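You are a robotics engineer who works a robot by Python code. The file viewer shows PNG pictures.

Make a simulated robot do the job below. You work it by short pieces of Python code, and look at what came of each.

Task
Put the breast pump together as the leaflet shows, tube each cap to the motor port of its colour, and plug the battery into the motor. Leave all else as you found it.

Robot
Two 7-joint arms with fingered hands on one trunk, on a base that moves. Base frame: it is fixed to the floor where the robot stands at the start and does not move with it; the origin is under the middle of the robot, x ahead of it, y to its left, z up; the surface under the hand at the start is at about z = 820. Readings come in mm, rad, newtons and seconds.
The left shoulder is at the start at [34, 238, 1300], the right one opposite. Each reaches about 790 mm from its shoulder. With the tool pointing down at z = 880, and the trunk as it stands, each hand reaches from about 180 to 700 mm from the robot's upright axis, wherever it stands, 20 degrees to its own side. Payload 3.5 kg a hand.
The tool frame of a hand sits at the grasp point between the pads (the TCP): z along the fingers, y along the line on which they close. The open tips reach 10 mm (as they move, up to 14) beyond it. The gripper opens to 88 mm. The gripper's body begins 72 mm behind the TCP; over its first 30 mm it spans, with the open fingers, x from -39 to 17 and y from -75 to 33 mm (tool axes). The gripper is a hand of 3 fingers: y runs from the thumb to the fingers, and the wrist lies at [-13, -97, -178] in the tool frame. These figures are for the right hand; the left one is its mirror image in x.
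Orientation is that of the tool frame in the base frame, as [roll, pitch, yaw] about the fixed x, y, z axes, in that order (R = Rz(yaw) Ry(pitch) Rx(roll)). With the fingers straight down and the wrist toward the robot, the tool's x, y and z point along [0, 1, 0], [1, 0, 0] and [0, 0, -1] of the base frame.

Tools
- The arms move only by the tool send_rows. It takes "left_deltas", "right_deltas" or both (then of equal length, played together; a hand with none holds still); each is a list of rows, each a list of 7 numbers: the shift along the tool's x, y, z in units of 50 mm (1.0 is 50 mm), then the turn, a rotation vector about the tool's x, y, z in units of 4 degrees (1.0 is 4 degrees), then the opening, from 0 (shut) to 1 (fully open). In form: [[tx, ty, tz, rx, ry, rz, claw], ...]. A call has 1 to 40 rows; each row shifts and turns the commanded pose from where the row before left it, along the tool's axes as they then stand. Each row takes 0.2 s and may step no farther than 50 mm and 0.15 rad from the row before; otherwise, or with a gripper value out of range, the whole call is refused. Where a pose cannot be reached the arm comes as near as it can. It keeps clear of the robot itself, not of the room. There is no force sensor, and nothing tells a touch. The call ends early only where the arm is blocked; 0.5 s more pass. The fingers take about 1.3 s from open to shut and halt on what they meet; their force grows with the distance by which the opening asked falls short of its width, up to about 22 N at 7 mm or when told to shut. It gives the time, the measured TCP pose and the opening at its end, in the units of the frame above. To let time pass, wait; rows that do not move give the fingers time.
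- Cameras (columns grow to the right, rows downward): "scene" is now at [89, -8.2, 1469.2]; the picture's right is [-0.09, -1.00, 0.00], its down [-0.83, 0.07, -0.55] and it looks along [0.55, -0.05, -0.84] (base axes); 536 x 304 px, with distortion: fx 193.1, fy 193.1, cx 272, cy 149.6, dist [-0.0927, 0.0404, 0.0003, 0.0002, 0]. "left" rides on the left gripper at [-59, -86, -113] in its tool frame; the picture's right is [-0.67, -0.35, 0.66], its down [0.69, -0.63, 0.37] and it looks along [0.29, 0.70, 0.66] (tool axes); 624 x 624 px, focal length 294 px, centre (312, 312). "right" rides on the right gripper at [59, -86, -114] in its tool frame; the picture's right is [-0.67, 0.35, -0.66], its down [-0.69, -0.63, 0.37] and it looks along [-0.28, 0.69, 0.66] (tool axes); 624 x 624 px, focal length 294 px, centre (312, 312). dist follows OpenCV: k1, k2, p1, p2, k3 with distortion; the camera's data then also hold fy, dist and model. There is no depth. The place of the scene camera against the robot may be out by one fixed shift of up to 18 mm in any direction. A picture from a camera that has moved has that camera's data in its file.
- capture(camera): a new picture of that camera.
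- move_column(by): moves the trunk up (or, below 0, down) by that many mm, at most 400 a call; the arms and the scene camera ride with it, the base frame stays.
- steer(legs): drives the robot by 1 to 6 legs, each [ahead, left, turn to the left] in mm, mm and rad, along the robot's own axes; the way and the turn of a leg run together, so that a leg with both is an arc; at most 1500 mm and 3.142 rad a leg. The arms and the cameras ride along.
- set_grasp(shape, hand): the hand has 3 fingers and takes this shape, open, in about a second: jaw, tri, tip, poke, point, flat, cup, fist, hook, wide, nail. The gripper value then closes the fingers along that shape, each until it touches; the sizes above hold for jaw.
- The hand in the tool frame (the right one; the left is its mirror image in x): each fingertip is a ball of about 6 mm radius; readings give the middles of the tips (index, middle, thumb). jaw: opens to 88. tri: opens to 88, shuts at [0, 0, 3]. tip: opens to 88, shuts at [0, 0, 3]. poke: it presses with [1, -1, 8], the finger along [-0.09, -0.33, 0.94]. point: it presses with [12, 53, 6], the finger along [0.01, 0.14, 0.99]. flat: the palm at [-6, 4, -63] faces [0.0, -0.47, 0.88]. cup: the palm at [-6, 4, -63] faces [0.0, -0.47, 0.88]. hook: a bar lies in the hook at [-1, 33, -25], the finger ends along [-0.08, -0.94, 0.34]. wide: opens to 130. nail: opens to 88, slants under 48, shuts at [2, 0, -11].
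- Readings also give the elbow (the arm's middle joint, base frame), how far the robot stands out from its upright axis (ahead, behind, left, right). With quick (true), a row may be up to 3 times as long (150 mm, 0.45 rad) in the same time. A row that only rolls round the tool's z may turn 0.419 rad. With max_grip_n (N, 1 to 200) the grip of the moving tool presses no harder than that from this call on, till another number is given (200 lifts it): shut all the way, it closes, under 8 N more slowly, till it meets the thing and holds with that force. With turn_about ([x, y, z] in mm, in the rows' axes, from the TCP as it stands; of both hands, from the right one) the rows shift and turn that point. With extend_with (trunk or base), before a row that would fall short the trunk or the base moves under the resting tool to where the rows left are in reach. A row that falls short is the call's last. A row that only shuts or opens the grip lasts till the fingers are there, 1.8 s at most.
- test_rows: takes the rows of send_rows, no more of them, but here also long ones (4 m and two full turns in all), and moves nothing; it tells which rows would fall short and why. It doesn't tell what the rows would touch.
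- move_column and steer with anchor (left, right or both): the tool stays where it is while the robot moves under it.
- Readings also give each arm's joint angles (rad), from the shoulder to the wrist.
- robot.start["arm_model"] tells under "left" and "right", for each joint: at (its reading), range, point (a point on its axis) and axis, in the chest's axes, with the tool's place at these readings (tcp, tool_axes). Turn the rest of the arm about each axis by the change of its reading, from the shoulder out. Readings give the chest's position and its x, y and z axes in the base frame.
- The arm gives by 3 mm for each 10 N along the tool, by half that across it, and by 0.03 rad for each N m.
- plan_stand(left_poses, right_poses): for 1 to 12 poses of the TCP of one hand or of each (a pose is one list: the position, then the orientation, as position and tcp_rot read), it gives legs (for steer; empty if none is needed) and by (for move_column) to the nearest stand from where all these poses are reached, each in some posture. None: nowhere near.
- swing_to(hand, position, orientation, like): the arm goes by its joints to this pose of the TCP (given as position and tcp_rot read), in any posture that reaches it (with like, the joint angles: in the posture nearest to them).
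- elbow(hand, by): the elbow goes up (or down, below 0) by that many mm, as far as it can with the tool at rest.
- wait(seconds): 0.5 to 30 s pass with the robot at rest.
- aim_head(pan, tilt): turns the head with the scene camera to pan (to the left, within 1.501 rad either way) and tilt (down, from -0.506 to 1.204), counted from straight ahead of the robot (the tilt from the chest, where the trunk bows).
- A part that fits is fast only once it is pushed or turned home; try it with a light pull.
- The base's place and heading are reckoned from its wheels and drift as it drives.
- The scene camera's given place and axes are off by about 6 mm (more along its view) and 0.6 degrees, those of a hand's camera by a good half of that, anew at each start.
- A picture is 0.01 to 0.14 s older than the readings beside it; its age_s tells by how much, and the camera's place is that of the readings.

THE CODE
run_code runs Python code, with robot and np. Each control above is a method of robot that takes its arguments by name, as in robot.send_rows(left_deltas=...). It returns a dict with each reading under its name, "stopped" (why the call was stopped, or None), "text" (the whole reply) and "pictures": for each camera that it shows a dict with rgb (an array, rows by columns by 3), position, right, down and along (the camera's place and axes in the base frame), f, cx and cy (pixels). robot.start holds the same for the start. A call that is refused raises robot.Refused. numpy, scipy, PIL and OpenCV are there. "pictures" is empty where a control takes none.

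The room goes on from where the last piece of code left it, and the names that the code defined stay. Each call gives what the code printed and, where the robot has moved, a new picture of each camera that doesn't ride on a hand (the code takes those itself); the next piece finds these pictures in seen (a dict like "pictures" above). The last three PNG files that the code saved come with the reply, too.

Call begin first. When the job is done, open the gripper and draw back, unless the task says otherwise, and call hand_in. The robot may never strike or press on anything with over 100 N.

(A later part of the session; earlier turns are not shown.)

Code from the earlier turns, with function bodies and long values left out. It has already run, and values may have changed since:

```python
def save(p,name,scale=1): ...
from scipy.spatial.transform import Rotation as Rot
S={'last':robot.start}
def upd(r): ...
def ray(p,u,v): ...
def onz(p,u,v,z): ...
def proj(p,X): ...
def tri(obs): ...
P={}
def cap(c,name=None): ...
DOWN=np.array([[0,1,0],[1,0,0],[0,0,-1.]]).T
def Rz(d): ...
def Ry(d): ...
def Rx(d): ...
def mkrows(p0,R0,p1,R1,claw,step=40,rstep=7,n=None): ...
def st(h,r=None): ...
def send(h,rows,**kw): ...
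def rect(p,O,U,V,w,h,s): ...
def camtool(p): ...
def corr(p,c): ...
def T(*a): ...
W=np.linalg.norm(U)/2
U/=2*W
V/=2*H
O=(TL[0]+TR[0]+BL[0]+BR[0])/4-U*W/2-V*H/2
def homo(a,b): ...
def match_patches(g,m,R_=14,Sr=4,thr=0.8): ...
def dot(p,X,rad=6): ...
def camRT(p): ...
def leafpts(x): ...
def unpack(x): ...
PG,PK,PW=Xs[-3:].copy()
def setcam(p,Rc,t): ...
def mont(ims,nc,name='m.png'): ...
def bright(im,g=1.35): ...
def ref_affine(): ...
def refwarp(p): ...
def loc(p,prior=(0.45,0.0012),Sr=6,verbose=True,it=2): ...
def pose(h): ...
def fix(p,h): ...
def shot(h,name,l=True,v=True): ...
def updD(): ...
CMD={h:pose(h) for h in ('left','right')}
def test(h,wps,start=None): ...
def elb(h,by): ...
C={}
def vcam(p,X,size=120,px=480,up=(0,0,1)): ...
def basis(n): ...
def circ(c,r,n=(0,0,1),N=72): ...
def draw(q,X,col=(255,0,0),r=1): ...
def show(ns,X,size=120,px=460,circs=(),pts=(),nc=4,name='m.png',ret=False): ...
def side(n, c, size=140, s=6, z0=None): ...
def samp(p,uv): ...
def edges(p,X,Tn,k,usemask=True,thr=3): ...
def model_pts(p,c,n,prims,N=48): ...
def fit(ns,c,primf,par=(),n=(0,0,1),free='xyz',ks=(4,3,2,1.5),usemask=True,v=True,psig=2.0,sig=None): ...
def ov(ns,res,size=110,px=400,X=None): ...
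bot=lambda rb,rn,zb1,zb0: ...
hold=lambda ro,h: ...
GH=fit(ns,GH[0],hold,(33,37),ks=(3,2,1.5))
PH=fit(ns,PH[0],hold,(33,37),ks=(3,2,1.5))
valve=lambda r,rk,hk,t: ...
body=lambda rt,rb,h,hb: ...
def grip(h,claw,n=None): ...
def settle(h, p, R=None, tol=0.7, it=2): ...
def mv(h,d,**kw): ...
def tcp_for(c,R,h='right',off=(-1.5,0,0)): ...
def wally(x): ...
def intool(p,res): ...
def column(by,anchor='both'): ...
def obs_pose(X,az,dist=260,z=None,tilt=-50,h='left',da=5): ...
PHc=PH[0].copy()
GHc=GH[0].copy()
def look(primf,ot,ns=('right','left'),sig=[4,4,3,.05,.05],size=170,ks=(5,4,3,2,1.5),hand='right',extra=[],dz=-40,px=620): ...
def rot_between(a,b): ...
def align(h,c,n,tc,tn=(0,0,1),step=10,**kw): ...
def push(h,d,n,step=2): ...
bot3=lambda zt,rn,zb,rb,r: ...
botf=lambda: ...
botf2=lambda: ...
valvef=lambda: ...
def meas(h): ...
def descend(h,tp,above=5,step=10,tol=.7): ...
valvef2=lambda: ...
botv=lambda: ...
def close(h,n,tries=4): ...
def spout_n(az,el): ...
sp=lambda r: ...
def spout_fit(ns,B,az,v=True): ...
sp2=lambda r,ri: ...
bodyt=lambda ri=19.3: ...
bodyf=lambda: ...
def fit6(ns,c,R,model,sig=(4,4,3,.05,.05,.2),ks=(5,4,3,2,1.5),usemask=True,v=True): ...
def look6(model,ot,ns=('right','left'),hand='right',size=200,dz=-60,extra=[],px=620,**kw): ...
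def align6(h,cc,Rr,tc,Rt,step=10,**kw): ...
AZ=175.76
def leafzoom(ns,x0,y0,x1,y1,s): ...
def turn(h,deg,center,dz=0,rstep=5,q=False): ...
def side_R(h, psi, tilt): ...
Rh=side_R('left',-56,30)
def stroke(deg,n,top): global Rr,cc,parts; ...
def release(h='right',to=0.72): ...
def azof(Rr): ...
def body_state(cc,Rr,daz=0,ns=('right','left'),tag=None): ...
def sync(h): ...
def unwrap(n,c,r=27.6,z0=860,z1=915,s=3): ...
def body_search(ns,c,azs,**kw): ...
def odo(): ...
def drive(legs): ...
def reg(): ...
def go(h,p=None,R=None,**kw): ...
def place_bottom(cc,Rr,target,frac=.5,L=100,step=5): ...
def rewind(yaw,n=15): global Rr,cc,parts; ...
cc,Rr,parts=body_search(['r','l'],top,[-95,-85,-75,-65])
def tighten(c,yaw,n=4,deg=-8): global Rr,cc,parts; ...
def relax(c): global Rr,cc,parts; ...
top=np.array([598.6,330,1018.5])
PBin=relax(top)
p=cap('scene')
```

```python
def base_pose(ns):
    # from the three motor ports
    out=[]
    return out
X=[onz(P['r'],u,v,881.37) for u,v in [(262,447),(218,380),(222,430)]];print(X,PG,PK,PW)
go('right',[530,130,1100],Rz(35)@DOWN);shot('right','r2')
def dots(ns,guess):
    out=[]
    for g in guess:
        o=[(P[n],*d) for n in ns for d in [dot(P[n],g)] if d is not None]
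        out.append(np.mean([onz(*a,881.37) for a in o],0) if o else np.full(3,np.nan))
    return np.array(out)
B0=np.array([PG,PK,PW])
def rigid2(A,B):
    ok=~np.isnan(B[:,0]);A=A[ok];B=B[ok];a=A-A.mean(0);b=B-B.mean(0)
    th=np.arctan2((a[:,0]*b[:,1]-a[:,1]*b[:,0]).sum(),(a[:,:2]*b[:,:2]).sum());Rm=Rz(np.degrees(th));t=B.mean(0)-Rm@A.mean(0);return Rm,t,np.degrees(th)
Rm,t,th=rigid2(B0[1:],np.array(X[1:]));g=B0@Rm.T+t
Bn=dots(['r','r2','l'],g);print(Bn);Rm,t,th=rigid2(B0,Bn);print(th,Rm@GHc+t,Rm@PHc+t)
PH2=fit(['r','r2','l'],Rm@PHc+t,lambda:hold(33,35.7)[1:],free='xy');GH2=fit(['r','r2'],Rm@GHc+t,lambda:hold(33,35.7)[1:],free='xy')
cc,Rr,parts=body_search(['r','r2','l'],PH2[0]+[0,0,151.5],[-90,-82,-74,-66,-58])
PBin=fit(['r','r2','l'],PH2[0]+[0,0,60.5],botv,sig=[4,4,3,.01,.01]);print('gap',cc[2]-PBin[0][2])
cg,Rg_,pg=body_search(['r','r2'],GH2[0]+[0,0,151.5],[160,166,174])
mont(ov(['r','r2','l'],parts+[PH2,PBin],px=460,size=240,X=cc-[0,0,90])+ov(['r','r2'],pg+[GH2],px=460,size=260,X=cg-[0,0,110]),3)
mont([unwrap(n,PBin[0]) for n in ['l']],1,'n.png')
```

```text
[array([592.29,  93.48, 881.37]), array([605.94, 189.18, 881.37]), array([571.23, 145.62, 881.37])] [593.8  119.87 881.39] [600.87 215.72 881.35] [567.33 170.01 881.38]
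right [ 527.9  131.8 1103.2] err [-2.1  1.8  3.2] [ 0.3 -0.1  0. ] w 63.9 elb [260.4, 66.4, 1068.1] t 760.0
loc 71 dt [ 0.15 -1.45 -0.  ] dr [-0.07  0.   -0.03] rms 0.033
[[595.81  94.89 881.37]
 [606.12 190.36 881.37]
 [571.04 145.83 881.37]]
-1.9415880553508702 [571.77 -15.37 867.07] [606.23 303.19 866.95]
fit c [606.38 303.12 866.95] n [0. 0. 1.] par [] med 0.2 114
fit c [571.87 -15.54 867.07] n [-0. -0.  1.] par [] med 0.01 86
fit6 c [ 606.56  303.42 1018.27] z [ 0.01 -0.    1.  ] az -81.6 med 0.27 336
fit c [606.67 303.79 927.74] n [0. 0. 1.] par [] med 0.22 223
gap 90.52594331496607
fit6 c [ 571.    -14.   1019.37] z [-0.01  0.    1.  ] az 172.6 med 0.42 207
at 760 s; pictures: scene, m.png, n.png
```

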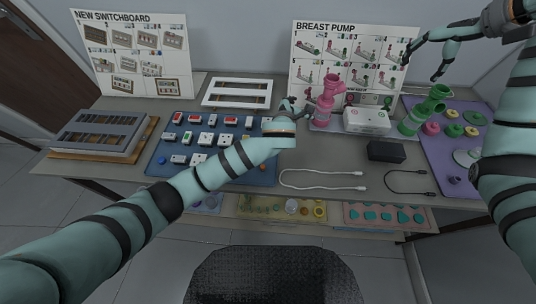

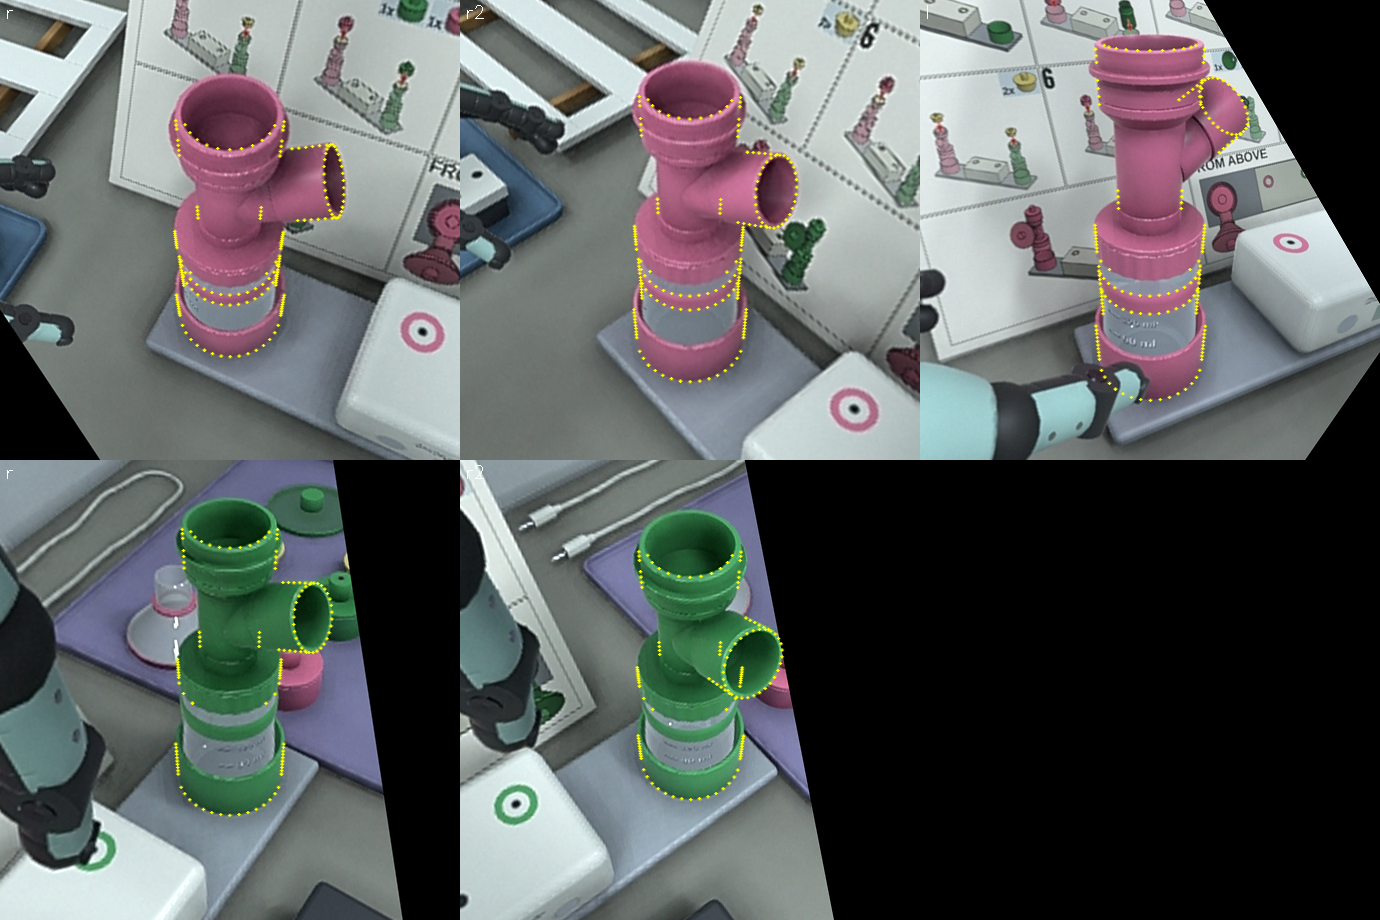

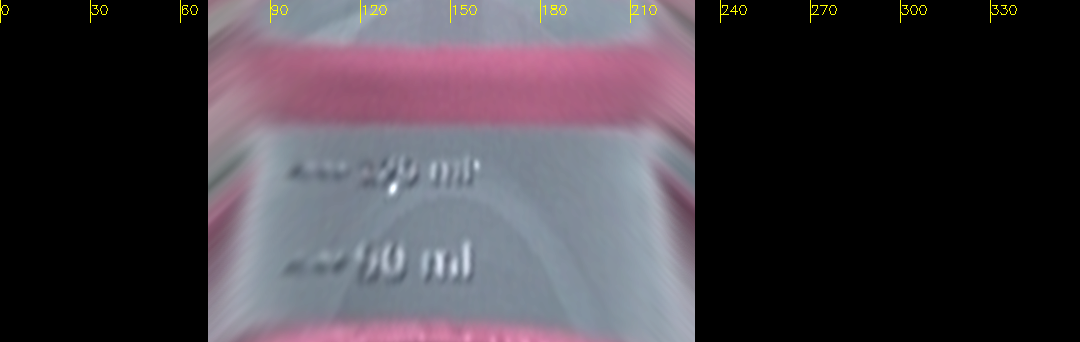

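```python
go('right',[500,180,1100],Rz(20)@DOWN)
c=np.array([606.4,303.1,854])
tpL=c-Rh@np.array([1.5,0,4])
go('left',tpL-Rh[:,2]*75,Rh,claw=1.0,step=15)
mv('left',tpL-meas('left'),step=10);settle('left',tpL)
shot('right','r0')
close('left',15)
mv('left',[-9.2,25.3,0],step=3)
shot('right','r');shot('left','l')
g=B0.copy();Bn=dots(['r','l'],g);print(Bn-B0)
mont([bright(P['r0']['rgb']),bright(P['r']['rgb'])],2)
```

```text
right [ 500.4  181.6 1101.7] err [0.4 1.6 1.7] [-0.2 -0.1 -0.3] w 63.9 elb [243.9, 54.8, 1061.4] t 761.1
left [566.6 359.3 894. ] err [-2.   0.1 -0.8] [0.1 0.  0.1] w 86.2 elb [238.4, 682.9, 973.9] t 762.3
left [607.4 306.1 855.1] err [ 1.2  0.3 -2.4] [ 0.2 -0.   0.1] w 86.2 elb [266.7, 603.1, 1027.4] t 764.4
settle left [-0.7  0.1  0.2] cmd-off [-1.2 -0.5  1.7]
loc 70 dt [-0.44 -0.99  1.23] dr [-0.06 -0.03  0.01] rms 0.029
grip left 59.7 [[-4.6, 36.2, 3.1], [8.5, 36.5, 2.9], [0.1, -35.2, 2.5]] None
closed left 59.7 [[-4.6, 36.2, 3.1], [8.5, 36.5, 2.9], [0.1, -35.2, 2.5]]
left [593.2 329.3 857.4] err [-1.3 -0.9 -1.6] [ 0.3 -0.1  0.1] w 59.5 elb [266.8, 639.3, 1010.0] t 771.1
loc 78 dt [ 0.51 -0.04 -0.33] dr [-0.11  0.05  0.08] rms 0.029
loc 22 dt [-0.78 -0.03 -1.49] dr [0.11 0.02 0.02] rms 0.045
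[[-2.   -3.91 -0.02]
 [-1.68 -3.97  0.02]
 [-1.83 -3.87 -0.01]]
at 771 s; pictures: scene, m.png
```

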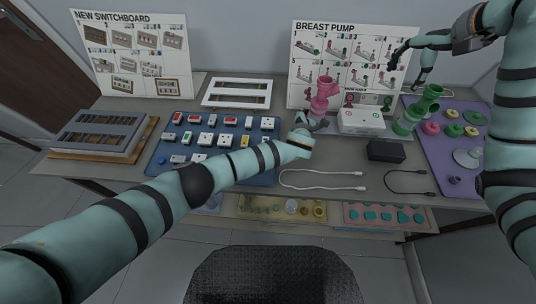

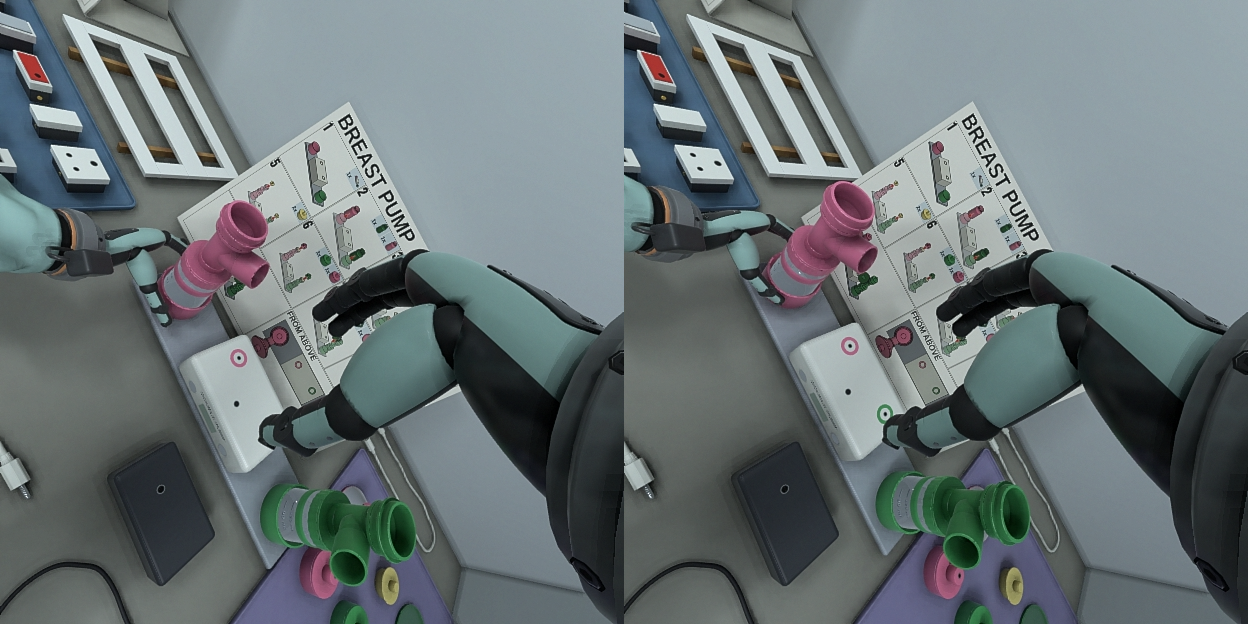

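```python
mv('left',[1.8,3,0],step=2)
release('left',1.0)
mv('left',-Rh[:,2]*110+[0,0,10],step=15)
shot('right','r');shot('left','l')
def update_base(ns):
    global Bn,GHc,PHc,AZ
    Bn=dots(ns,Bn);Rm,t,th=rigid2(B0,Bn);GHc=Rm@GH[0]+t;PHc=Rm@PH[0]+t;AZ=175.76+th
    Bn=B0@Rm.T+t;print('base',round(th,2),GHc,PHc,Bn)
Bn=B0.copy();update_base(['r','l'])
top=PHc+[0,0,151.5]
Rs=Rz(65)@DOWN;tp=tcp_for(top-[0,0,12],Rs,off=(-1.3,-1,0))
go('right',[tp[0],tp[1],top[2]+45],Rs,claw=0.72)
shot('right','r',v=False);shot('left','l',v=False)
cc,Rr,parts=body_search(['r','l'],top,[-90,-82,-74])
descend('right',tcp_for(cc-[0,0,12],Rs,off=(-1.3,-.5,0)));close('right',14)
cen=CMD['right'][0]+CMD['right'][1]@np.array([-1.3,-1,0])
turn('right',-95,cen)
shot('right','r',v=False);shot('left','l',v=False)
cc,Rr,parts=body_search(['r','l'],top,[176,183,190])
mont(ov(['l','r'],parts,px=620,size=200,X=top-[0,0,75]),2)
```

```text
left [595.7 331.8 856.1] err [-0.6 -1.4 -2.9] [ 0.2 -0.1 -0.1] w 57.8 elb [266.2, 641.4, 1008.8] t 772.0
grip left 70.9 [[-4.7, 41.9, 4.3], [10.2, 41.6, 3.6], [-0.8, -43.6, 2.7]] None
grip left 87.1 [[-5.1, 48.4, 3.0], [9.2, 50.4, 2.6], [0.0, -49.4, 1.3]] None
left [542.7 414.  923.2] err [-0.4  1.9 -0.8] [0.3 0.  0.1] w 87.1 elb [221.5, 736.6, 958.4] t 777.5
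loc 78 dt [ 0.37 -0.11 -0.12] dr [-0.1   0.04  0.08] rms 0.03
loc 65 dt [-0.06  0.14 -2.47] dr [ 0.06 -0.07  0.09] rms 0.027
base -0.49 [570.83   7.69 867.07] [597.21 327.02 866.95] [[592.06 118.47 881.38]
 [599.95 214.26 881.35]
 [566.03 168.83 881.38]]
right [ 597.8  329.8 1066.3] err [1.4 1.4 2.8] [-0.  -0.1 -0.3] w 63.9 elb [327.2, 194.5, 1086.4] t 780.0
fit6 c [ 597.98  326.53 1018.47] z [ 0.   -0.01  1.  ] az -81.2 med 0.31 179
descend err [-0.1 -0.1 -0.4]
grip right 37.7 [[5.5, 25.7, 3.1], [-8.5, 23.7, 4.6], [0.3, -26.5, 2.5]] None
closed right 37.7 [[5.5, 25.7, 3.1], [-8.5, 23.7, 4.6], [0.3, -26.5, 2.5]]
right [ 599.1  326.6 1005.5] err [2.1 1.2 2.5] [ 0.  -0.1 -0.2] w 37.8 elb [299.5, 228.2, 1031.0] j [0.824, -2.372, 1.772]
fit6 c [ 599.8   324.99 1019.31] z [ 0.02 -0.02  1.  ] az -174.4 med 0.29 148
at 790 s; pictures: scene, m.png
```

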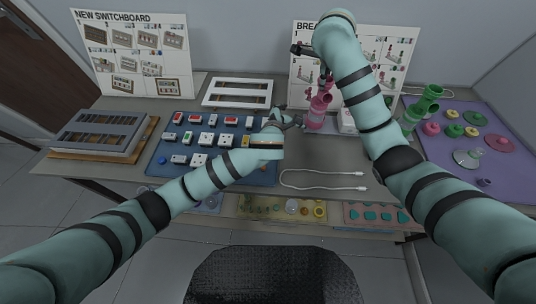

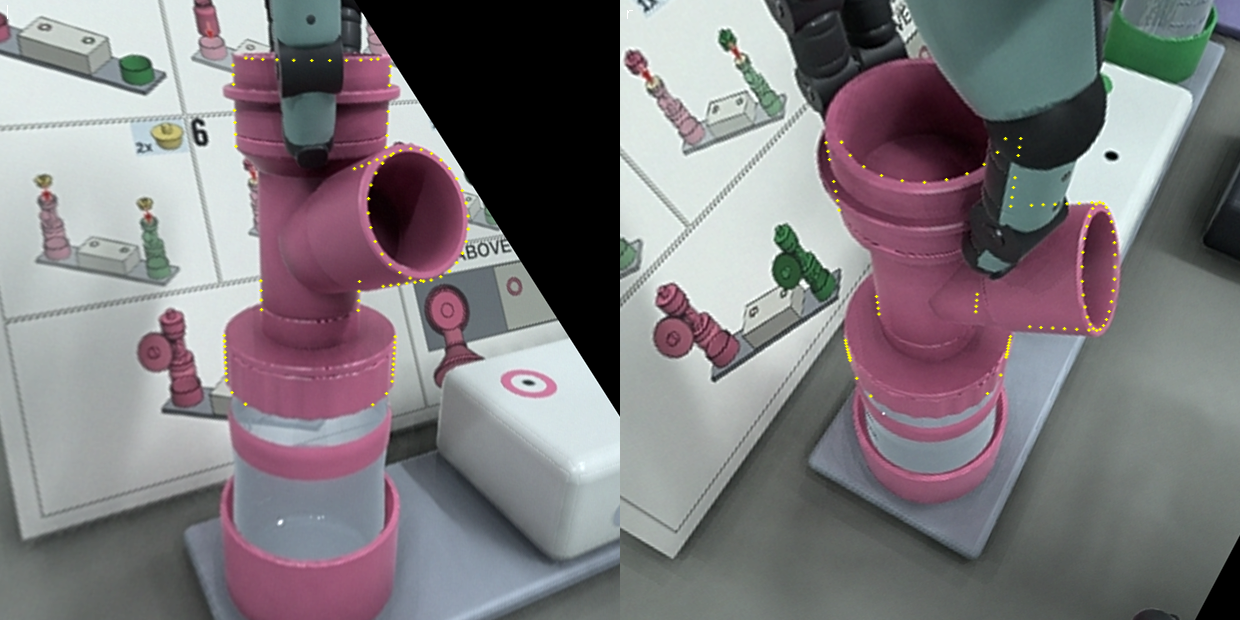

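```python
mv('right',[-2,1.5,0],q=True);cen=CMD['right'][0]+CMD['right'][1]@np.array([-1.3,-1,0])
turn('right',-10,cen)
release();mv('right',[0,0,48],step=15)
go('right',[597,327,1060],Rz(15)@DOWN)
shot('right','r',v=False);shot('left','l',v=False)
cc,Rr,parts=body_search(['r','l'],top,[168,176,183]);PBODY=(cc,Rr)
mont(ov(['l','r'],parts,px=620,size=200,X=top-[0,0,75]),2)
go('right',[450,330,1120],Rz(15)@DOWN)
mv('left',-Rh[:,2]*60+[0,0,30],step=25)
go('left',[470,640,1080],Rz(-50)@Ry(-45)@DOWN)
drive([[0,-250,0]])
go('right',[480,-60,1120],Rz(10)@DOWN);shot('right','r');
go('left',*obs_pose([572,8,1010],-55,dist=300,z=1060));shot('left','l')
go('right',[540,-150,1030],Rz(0)@DOWN);shot('right','a0')
reg()
```

```text
right [ 597.8  326.9 1005.4] err [2.7 0.3 2.4] [-0.2 -0.4 -0.2] w 37.1 elb [300.8, 252.5, 1031.7] j [0.74, -2.487, 1.929]
grip right 51.7 [[5.2, 30.7, 4.2], [-10.2, 31.1, 2.7], [0.4, -32.3, 3.2]] None
grip right 63.9 [[5.3, 37.2, 4.6], [-10.1, 36.8, 2.3], [-0.5, -37.5, 2.6]] None
right [ 596.1  327.  1053.3] err [1.  0.3 2.3] [-0.  -0.3 -0.2] w 64.2 elb [314.1, 269.3, 1052.6] t 795.6
right [ 597.3  326.  1062.7] err [ 0.3 -1.   2.7] [-0.1 -0.4 -0.2] w 64.2 elb [310.6, 178.4, 1060.4] t 798.2
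fit6 c [ 597.67  328.28 1018.62] z [-0.  0.  1.] az 175.7 med 0.31 194
right [ 451.1  333.6 1120.4] err [1.1 3.6 0.4] [-0.1 -0.4 -0.2] w 64.2 elb [298.2, 78.7, 1120.7] t 799.6
left [512.9 457.5 981.2] err [-1.1  2.3 -2.8] [0.  0.1 0. ] w 87.1 elb [208.3, 769.3, 956.2] t 801.5
left [ 468.2  642.2 1077.6] err [-1.8  2.2 -2.4] [-0.2  0.1 -0.2] w 87.1 elb [143.8, 997.4, 1182.6] t 804.5
steer [3.7, 228.7, 0.007] None
right [ 480.3  -59.1 1120.1] err [0.3 0.9 0.1] [-0.1 -0.2  0.1] w 64.2 elb [238.8, -217.5, 1088.6] t 809.1
loc 135 dt [-0.36 -3.21  0.17] dr [-0.05  0.08 -0.02] rms 0.03
left [ 537.1  183.8 1052. ] err [1.  0.8 0.4] [-0.1  0.1  0.2] w 87.1 elb [301.1, 603.5, 1104.3] t 810.9
loc 91 dt [ 0.11 -3.95  1.64] dr [ 0.15 -0.1   0.01] rms 0.025
right [ 542.1 -149.1 1031.6] err [2.1 0.9 1.6] [-0.2 -0.   0.3] w 64.2 elb [229.7, -175.7, 1019.9] t 813.5
loc 33 dt [ 0.71 -3.57 -0.34] dr [-0.09  0.   -0.18] rms 0.03
D yaw -0.06208878947702706 t [ 0.1  -3.13  0.  ] resid [[-0.44  0.33  0.17]
 [-0.26 -0.39  1.64]
 [ 0.7   0.06 -0.34]]
at 814 s; pictures: scene, m.png
```

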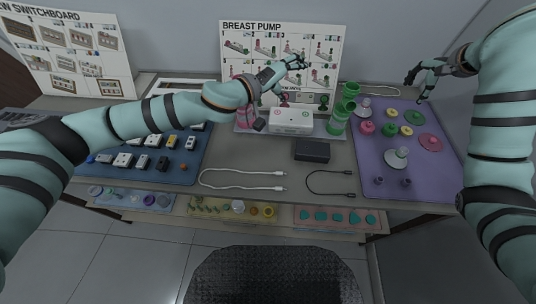

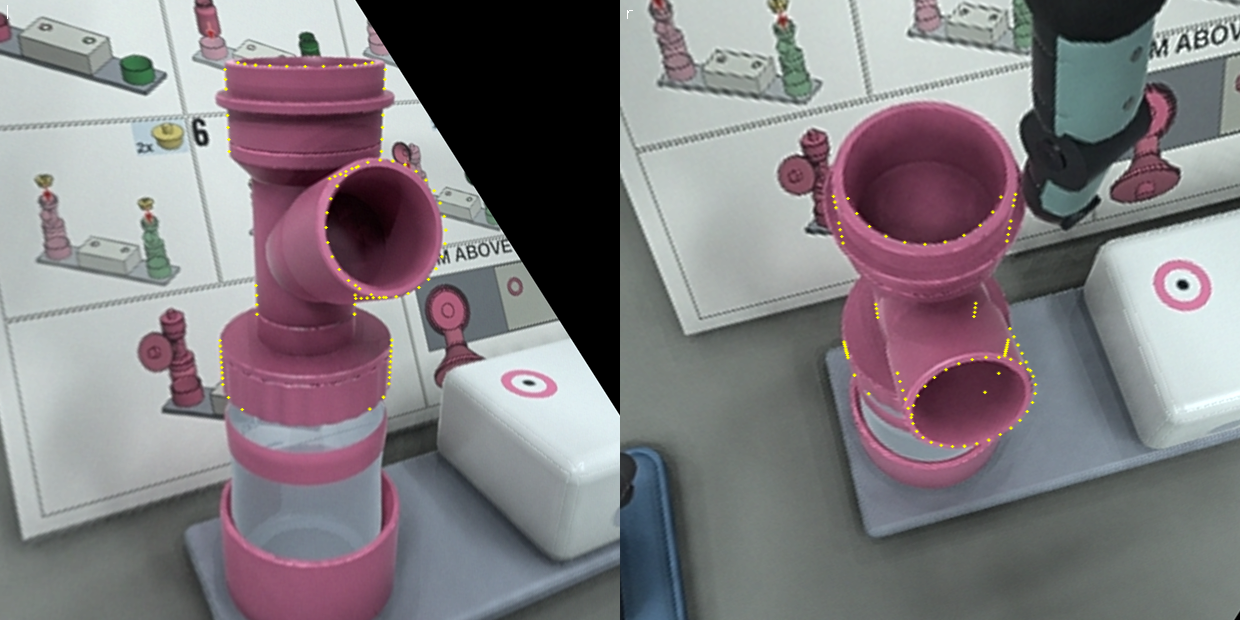

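```python
OBS={}
def set_obs():
    OBS.clear()
    for k,c in (('g',GHc),('p',PHc)):
        OBS[k]=[(np.array([c[0],c[1],z]),33 if z<870 else 28 if z<940 else 17 if z<990 else 25) for z in np.arange(845,S.get('htop',1000)+1,15)]
        d=spout_n(AZ,22.6);m=np.array([c[0],c[1],1018.5-34.3])+spout_n(AZ,0)*47
        OBS[k].append((m-d*6,19))
        if S.get('shield'+k): OBS[k]+=[(m+d*15,28)]+[(x,10) for x in circ(m+d*32,34,d,14)]+[(m+d*38,14)]
set_obs()
def hand_sph(h,p,R,w):
    y=w/2+7
    L=[((5,y,2),8),((-9,y,2),8),((0,-y,2),8),((-2,y*.7+14,-25),15),((-2,y*.4+18,-55),17),((-4,18,-80),20),((0,-y*.7-14,-25),11),((0,-y*.3-25,-60),17),((-6,-15,-90),26),((-11,-45,-115),38),((-12,-70,-145),44),((-13,-97,-178),52),((59,-86,-114),24),((30,-78,-130),18)]
    sg=np.array([-1 if h=='left' else 1,1,1]);return np.array([p+R@(np.array(a)*sg) for a,r in L]),np.array([r for a,r in L])
def clearance(h,p,R,w=None,other=True):
    w=S['last'][h+'_width'] if w is None else w
    X,r=hand_sph(h,p,R,w);out={}
    for k,L in OBS.items():
        Y=np.array([a for a,b in L]);s=np.array([b for a,b in L]);out[k]=(np.linalg.norm(X[:,None]-Y[None],axis=2)-r[:,None]-s[None]).min()
    out['table']=(X[:,2]-r).min()-821
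    out['wall']=(X[:,1]-r+408+0.055*(X[:,0]-290)).min()
    n=np.cross(U,V);n*=-np.sign(n[0]);a=(X-O)@U;b=(X-O)@V;ins=(a>-r)&(a<W+r)&(b>-r)
    out['leaf']=((X-O)@n-r)[ins].min() if ins.any() else 99
    out['back']=(845+0.06*X[:,1]-X[:,0]-r).min()
    if other:
        o='left' if h=='right' else 'right';Y,s=hand_sph(o,*CMD[o],S['last'][o+'_width']);out['other']=(np.linalg.norm(X[:,None]-Y[None],axis=2)-r[:,None]-s[None]).min()
    return out
def pathclear(h,p,R,p0=None,R0=None,w=None):
    if p0 is None: p0,R0=CMD[h]
    rv=Rot.from_matrix(R0.T@R).as_rotvec();out={}
    for f in np.linspace(0,1,15):
        for k,v in clearance(h,p0+(np.array(p)-p0)*f,R0@Rot.from_rotvec(rv*f).as_matrix(),w).items(): out[k]=min(out.get(k,999),round(float(v)))
    return out
def tr(h,p,R=None,margin=8,ign=(),**kw):
    R=CMD[h][1] if R is None else R
    c=pathclear(h,p,R,w=max(S['last'][h+'_width'],88*kw.get('claw',0)))
    bad={k:v for k,v in c.items() if v<margin and k not in ign}
    if bad: print('!!CLEAR',c);raise RuntimeError('clearance')
    return go(h,p,R,**kw)
print(clearance('left',*CMD['left']),clearance('right',*CMD['right']))
tr('right',[560,-230,960],Rz(-15)@DOWN,claw=0.4);shot('right','a1',l=False)
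shot('right','a0',l=False) if False else None
dia=lambda rf,rk,hk,t:[('c',0,rf,'back'),('c',-t,rf,'front'),('c',hk,rk,'back'),('s',1,hk-2,rk,4)]
ims=[]
ns=['a1','m0','m1','m2','m3','m5'];Y1=fit(ns,C['y1']-[0,0,11],dia,(20.5,5.5,11,1.5),ks=(5,4,3,2,1.5));ims+=ov(['a1'],Y1,70,px=460)
ns=['a1','m1','m2','m3','m5','s2','s1'];Y2=fit(ns,C['y2']-[0,0,9],dia,(20.5,5.5,11,1.5),ks=(5,4,3,2,1.5));ims+=ov(['a1','s2'],Y2,70,px=460)
capm=lambda r,h,rk,hk:[('c',0,r,'back'),('c',-h,r,'front'),('s',-h+2,-2,r,6),('c',hk,rk,'back'),('s',2,hk-2,rk,5)]
ns=['a1','m0','m1','m2','m3','m5','s1','cl2','cl8'];PC=fit(ns,C['pcap']-[0,0,17],capm,(26,26,8.5,17),ks=(5,4,3,2,1.5));ims+=ov(['m1','s1'],PC,90,px=460)
ns=['a1','m0','m1','m2','m3','m5','s2'];GC=fit(ns,[566,-184.6,850],capm,(26,26,8.5,17),ks=(5,4,3,2,1.5));ims+=ov(['a1','s2'],GC,90,px=460)
mont(ims,4)
```

```text
{'g': np.float64(138.343836149626), 'p': np.float64(92.3031438350933), 'table': np.float64(182.57862090570836), 'wall': np.float64(564.5286514896171), 'leaf': np.float64(204.9720271088602), 'back': np.float64(281.3778704035909), 'other': np.float64(238.07621205462488)} {'g': np.float64(127.10032198280138), 'p': np.float64(420.5666419228833), 'table': np.float64(199.0), 'wall': np.float64(197.79806544397007), 'leaf': 99, 'back': np.float64(239.34822043212273), 'other': np.float64(238.07621205462488)}
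right [ 562.1 -228.6  962. ] err [2.1 1.4 2. ] [0.1 0.2 0.1] w 33.0 elb [214.7, -180.6, 1010.7] t 814.6
fit c [ 650.55 -222.06  843.99] n [ 0. -0.  1.] par [21.29  4.74 11.25  1.03] med 0.26 433
fit c [ 560.21 -244.7   844.12] n [-0. -0.  1.] par [21.33  5.38 10.74  1.32] med 0.27 494
fit c [571.97 -99.69 850.14] n [-0.  0.  1.] par [24.59 26.35  8.46 15.9 ] med 0.25 699
fit c [ 565.24 -184.2   850.91] n [-0.  0.  1.] par [24.4  26.99  8.57 15.02] med 0.29 571
at 815 s; pictures: scene, m.png
```

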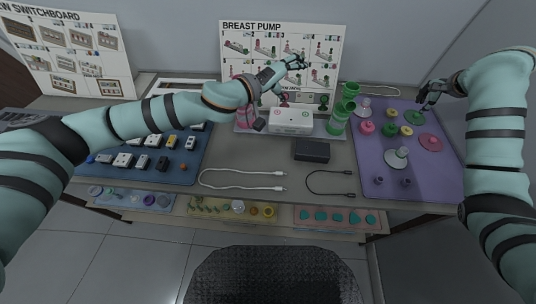

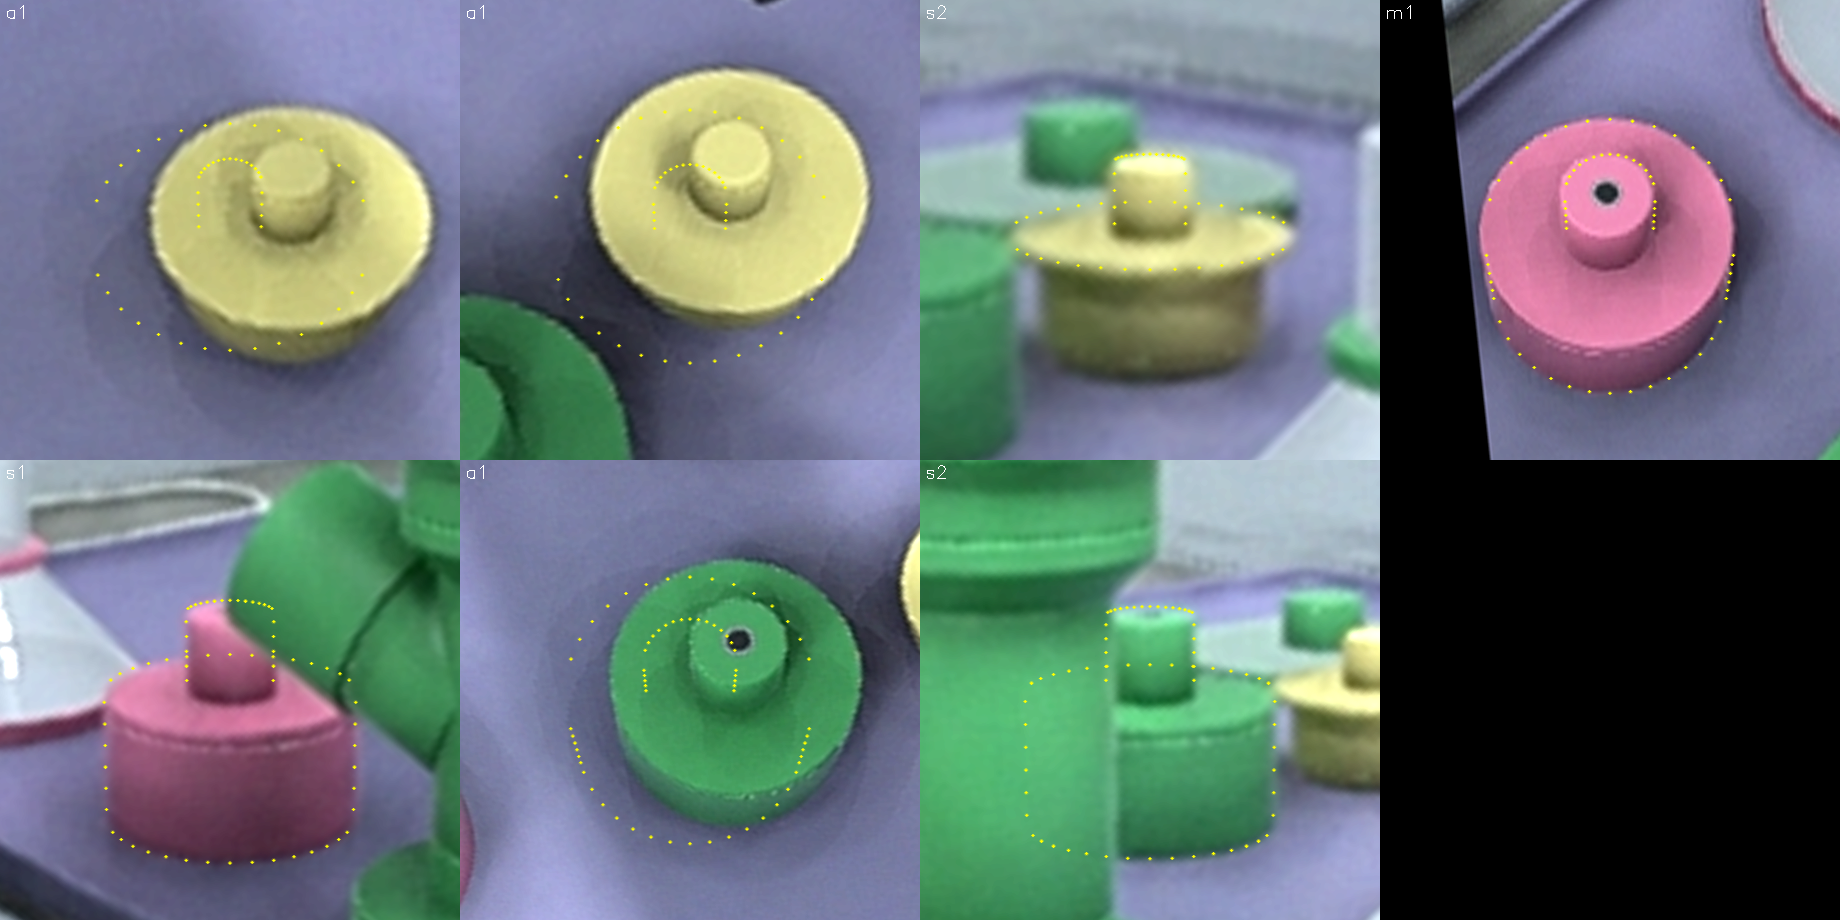

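```python
tr('right',[610,-200,950],Rz(15)@DOWN);shot('right','a2')
diaf=lambda:[('c',0,21.3,'back'),('c',-1,21.3,'front'),('c',11,5.6,'back'),('s',1,9,5.9,4)]
capf=lambda:[('c',0,24.5,'back'),('c',-26.6,24.5,'front'),('s',-24,-2,24.5,6),('c',15.5,8.4,'back'),('s',2,13,8.5,5)]
sh=np.array([0,-10,0]);kk=(14,10,6,4,3,2,1.5)
Y1=fit(['a1','a2'],Y1[0]+sh,diaf,ks=kk,free='xy');Y2=fit(['a1','a2'],Y2[0]+sh,diaf,ks=kk,free='xy')
PC=fit(['a1','a2'],PC[0]+sh,capf,ks=kk,free='xy');GC=fit(['a1','a2'],GC[0]+sh,capf,ks=kk,free='xy')
mont(ov(['a1','a2'],Y1,70,px=460)+ov(['a1','a2'],Y2,70,px=460)+ov(['a1','a2'],PC,90,px=460)+ov(['a1','a2'],GC,90,px=460),4)
```

```text
right [ 610.2 -199.5  951.2] err [0.2 0.5 1.2] [-0.2 -0.3  0.1] w 33.8 elb [252.5, -171.9, 1042.7] t 816.6
loc: few 0
fit c [ 649.6  -231.71  843.99] n [-0.  0.  1.] par [] med 0.39 115
fit c [ 558.94 -252.59  844.12] n [-0.  0.  1.] par [] med 0.33 136
fit c [ 570.63 -108.02  850.14] n [0. 0. 1.] par [] med 0.33 139
fit c [ 564.24 -192.66  850.91] n [ 0. -0.  1.] par [] med 0.52 156
at 817 s; pictures: scene, m.png
```

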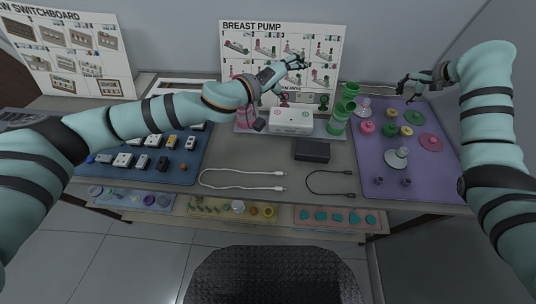

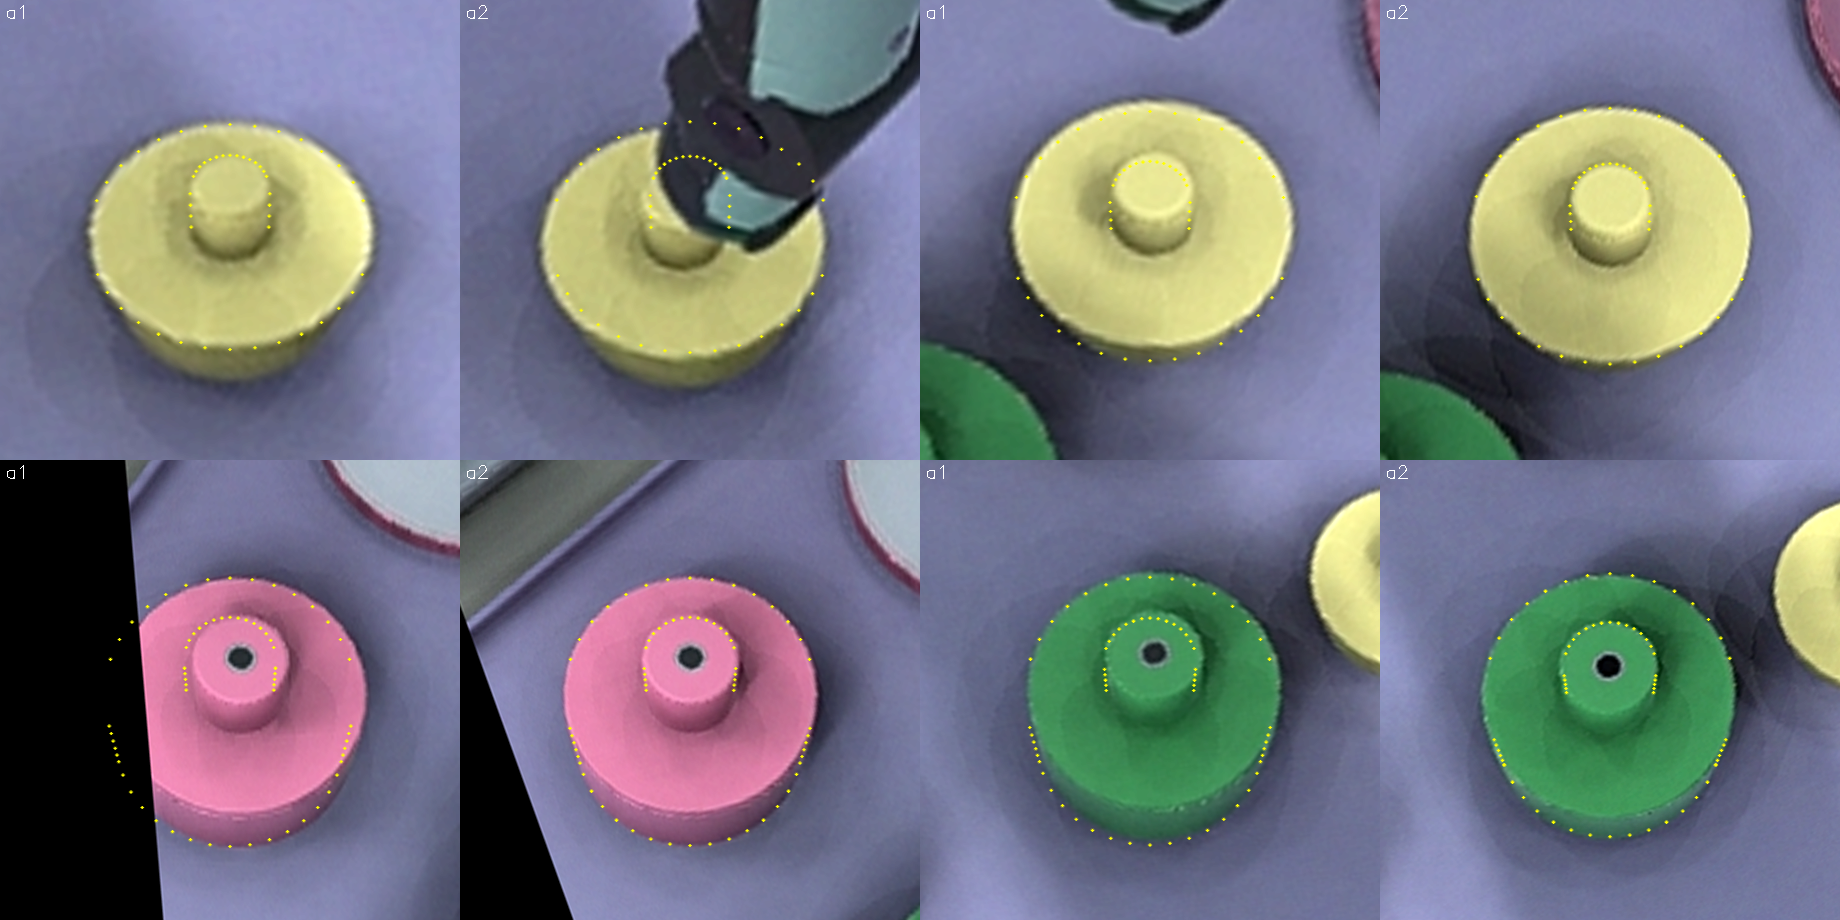

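```python
def pick_knob(res,primf,yaw,zt,claw,n=8,hover=28,offx=-1.5,offy=0):
    Rg=Rz(yaw)@DOWN;c=res[0].copy()
    tp=tcp_for(c+[0,0,zt],Rg,off=(offx,offy,0))
    tr('right',tp+[0,0,70],Rg,claw=claw,q=True)
    go('right',tp+[0,0,hover],Rg,step=20,q=True);settle('right',tp+[0,0,hover])
    p=shot('right','a',l=False)
    r=fit(['a'],c,primf,ks=(6,4,3,2,1.5),free='xy',usemask=False);o=intool(p,r)[0];print('intool',o)
    tp=tcp_for(r[0]+[0,0,zt],Rg,off=(offx,offy,0))
    descend('right',tp);w=close('right',n)
    shot('right','c',l=False)
    return r,w
r,w=pick_knob(Y1,diaf,-10,10.3,0.33)
mv('right',[0,0,25],step=7)
pb=shot('right','b',l=False);t,R=pb['best']
diah=lambda:[('c',-0.5,21.3,[(-150,150)])]
rb=fit(['b'],t+R@np.array([-1.5,-1,10.3]),diah,ks=(4,3,2,1.5),sig=[3,3,.5,.05,.05],usemask=False);OT=intool(pb,rb);print(OT)
mont(ov(['a','c'],r,px=600,size=100)+ov(['b'],rb,px=600,size=100),3)
```

```text
settle right [-0.3 -0.9 -0.9] cmd-off [-0.8 -0.8 -3.1]
fit c [ 649.2  -231.48  843.99] n [ 0. -0.  1.] par [] med 0.23 79
intool [-1.   -0.27 36.75]
descend err [ 0.6  0.2 -0.3]
grip right 2.3 [[4.7, 4.4, 3.7], [-9.7, 6.7, 3.3], [-1.0, -11.7, 3.8]] None
closed right 2.1 [[4.7, 4.4, 3.7], [-9.2, 7.1, 2.4], [-1.0, -11.7, 3.8]]
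right [ 648.3 -228.6  880.6] err [0.2 1.6 2.4] [ 0.1 -0.1  0.2] w 1.1 elb [270.3, -152.2, 1045.7] t 827.2
fit c [ 645.63 -232.23  869.99] n [-0.02 -0.07  1.  ] par [] med 0.2 28
(array([-3.75, -1.73, 10.27]), array([-0.07, -0.01, -1.  ]))
at 827 s; pictures: scene, m.png
```

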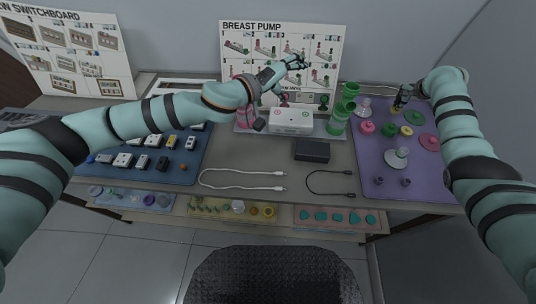

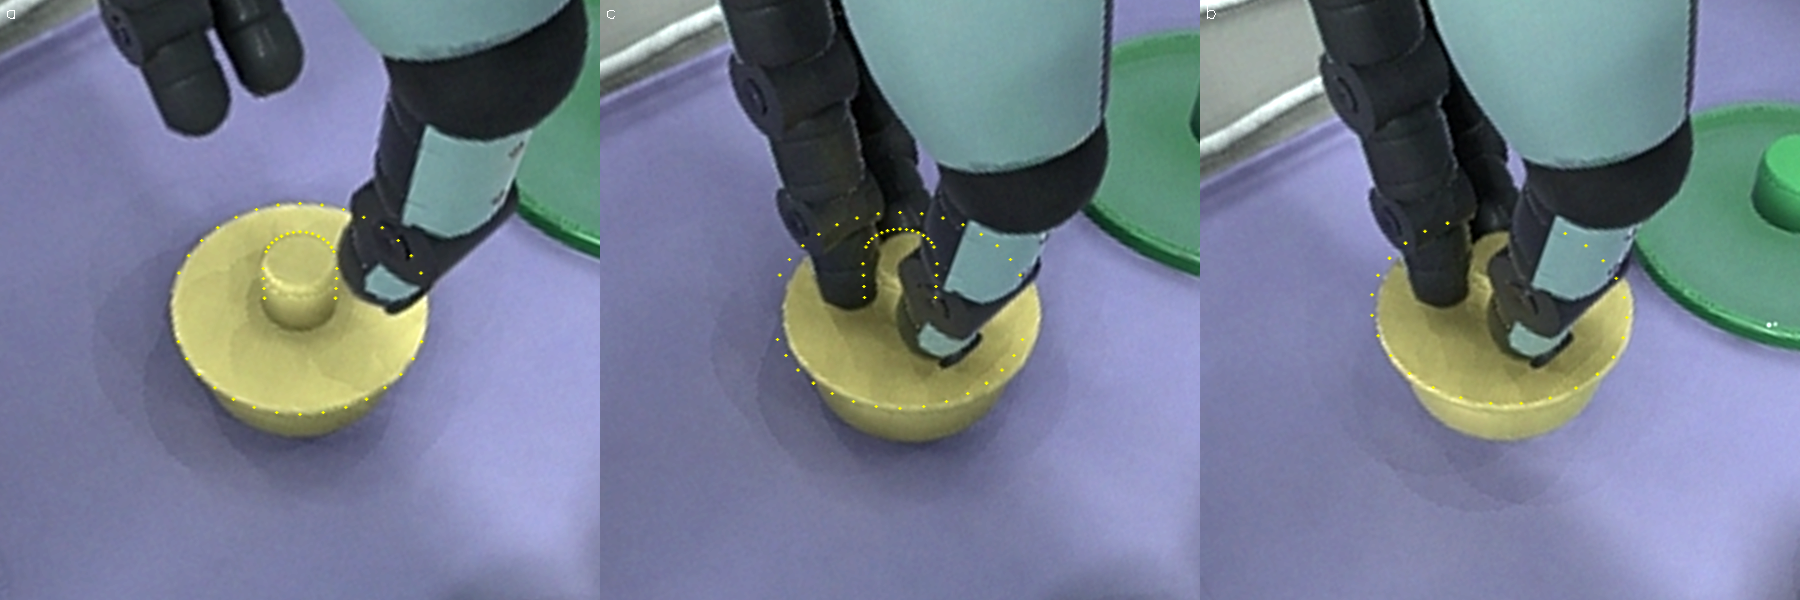

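```python
Rp=Rz(10)@DOWN
tr('right',[620,-170,1070],Rz(0)@DOWN,q=True)
tp=np.array([GHc[0],GHc[1],1048])-Rp@OT[0]
tr('right',[tp[0],tp[1],1075],Rp,q=True)
go('right',tp,Rp,step=10)
dia2=lambda:[('c',-0.5,21.3,[(-150,150)]),('s',-16,-5,17,5),('c',-19,16,[(-50,50)])]
res=look(dia2,OT,size=120,dz=-15,sig=[3,3,2,.08,.08]);OT=intool(P['r'],res)
cc,Rr,parts=body_search(['r','l'],GHc+[0,0,151.5],[166,173]);GBODY=(cc,Rr)
mont(ov(['r','l'],[res]+parts,px=620,size=130,X=res[0]-[0,0,25]),2)
```

```text
right [ 571.4   13.4 1058.4] err [-0.5  1.8  0.1] [-0.2 -0.1  0.2] w 0.9 elb [292.2, -89.2, 1029.6] t 833.5
loc 124 dt [-0.03 -1.7   0.11] dr [-0.03  0.04 -0.04] rms 0.026
loc 91 dt [-0.2  -0.19  1.64] dr [ 0.14 -0.1   0.05] rms 0.028
fit c [ 573.2     7.75 1046.64] n [ 0.01 -0.04  1.  ] par [] med 0.22 103
intool [-6.04  0.67 11.81] [-0.05  0.   -1.  ] tcp [ 571.47   13.6  1058.44] cmd [ 571.88   11.68 1058.27]
fit6 c [ 571.05    6.75 1018.63] z [ 0.   -0.01  1.  ] az 175.6 med 0.29 202
at 834 s; pictures: scene, m.png
```

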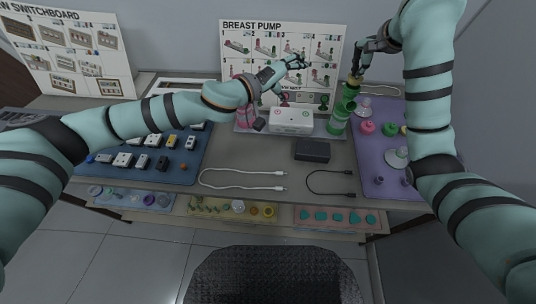

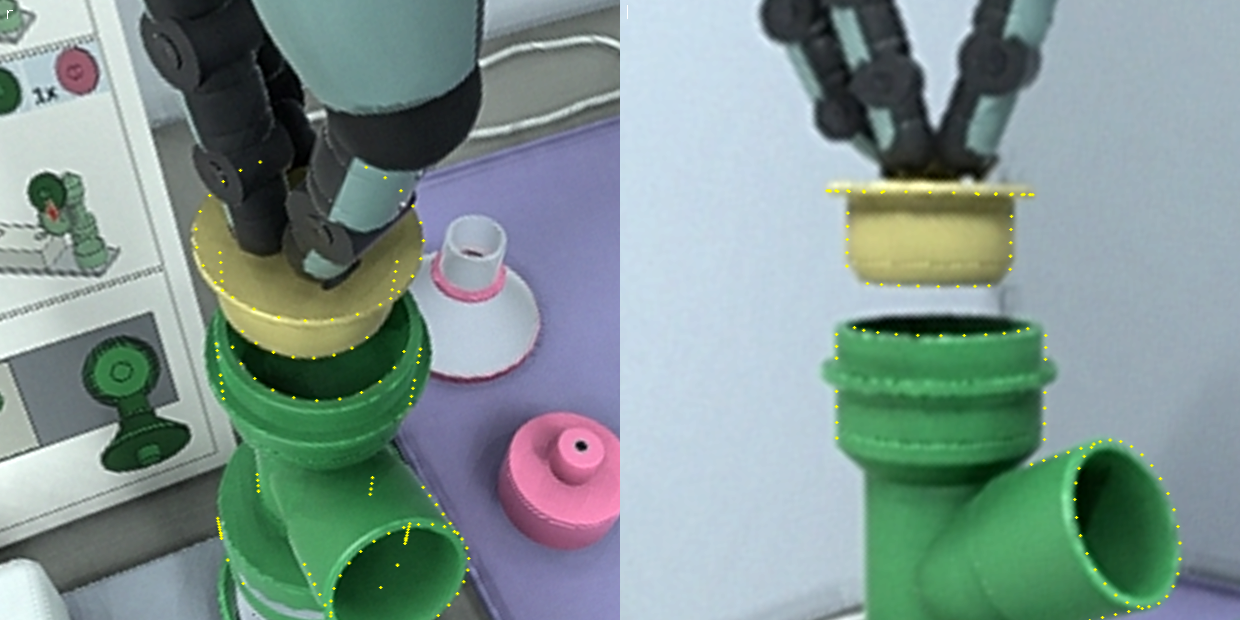

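```python
mv('right',[-2.0,-1.4,-5],step=6)
mv('right',[0,0,-19],step=5)
push('right',[0,0,-1],2,step=2)
shot('right','r',v=False);shot('left','l',v=False)
mont(ov(['r','l'],parts,px=620,size=110,X=cc),2)
```

```text
right [ 568.9   12.5 1052.1] err [-1.   2.3 -1.2] [-0.1 -0.1  0.2] w 0.9 elb [287.8, -89.3, 1028.6] t 834.1
right [ 569.6   10.3 1034.8] err [-0.3  0.1  0.5] [-0.2 -0.1  0.2] w 0.9 elb [277.6, -88.8, 1017.4] t 835.4
[ 570.8   12.3 1032.9] lag 0.6 e [0.9 2.  0.6] w 0.9
[ 570.4   12.7 1031.8] lag 1.5 e [0.5 2.4 1.5] w 0.9
at 836 s; pictures: scene, m.png
```

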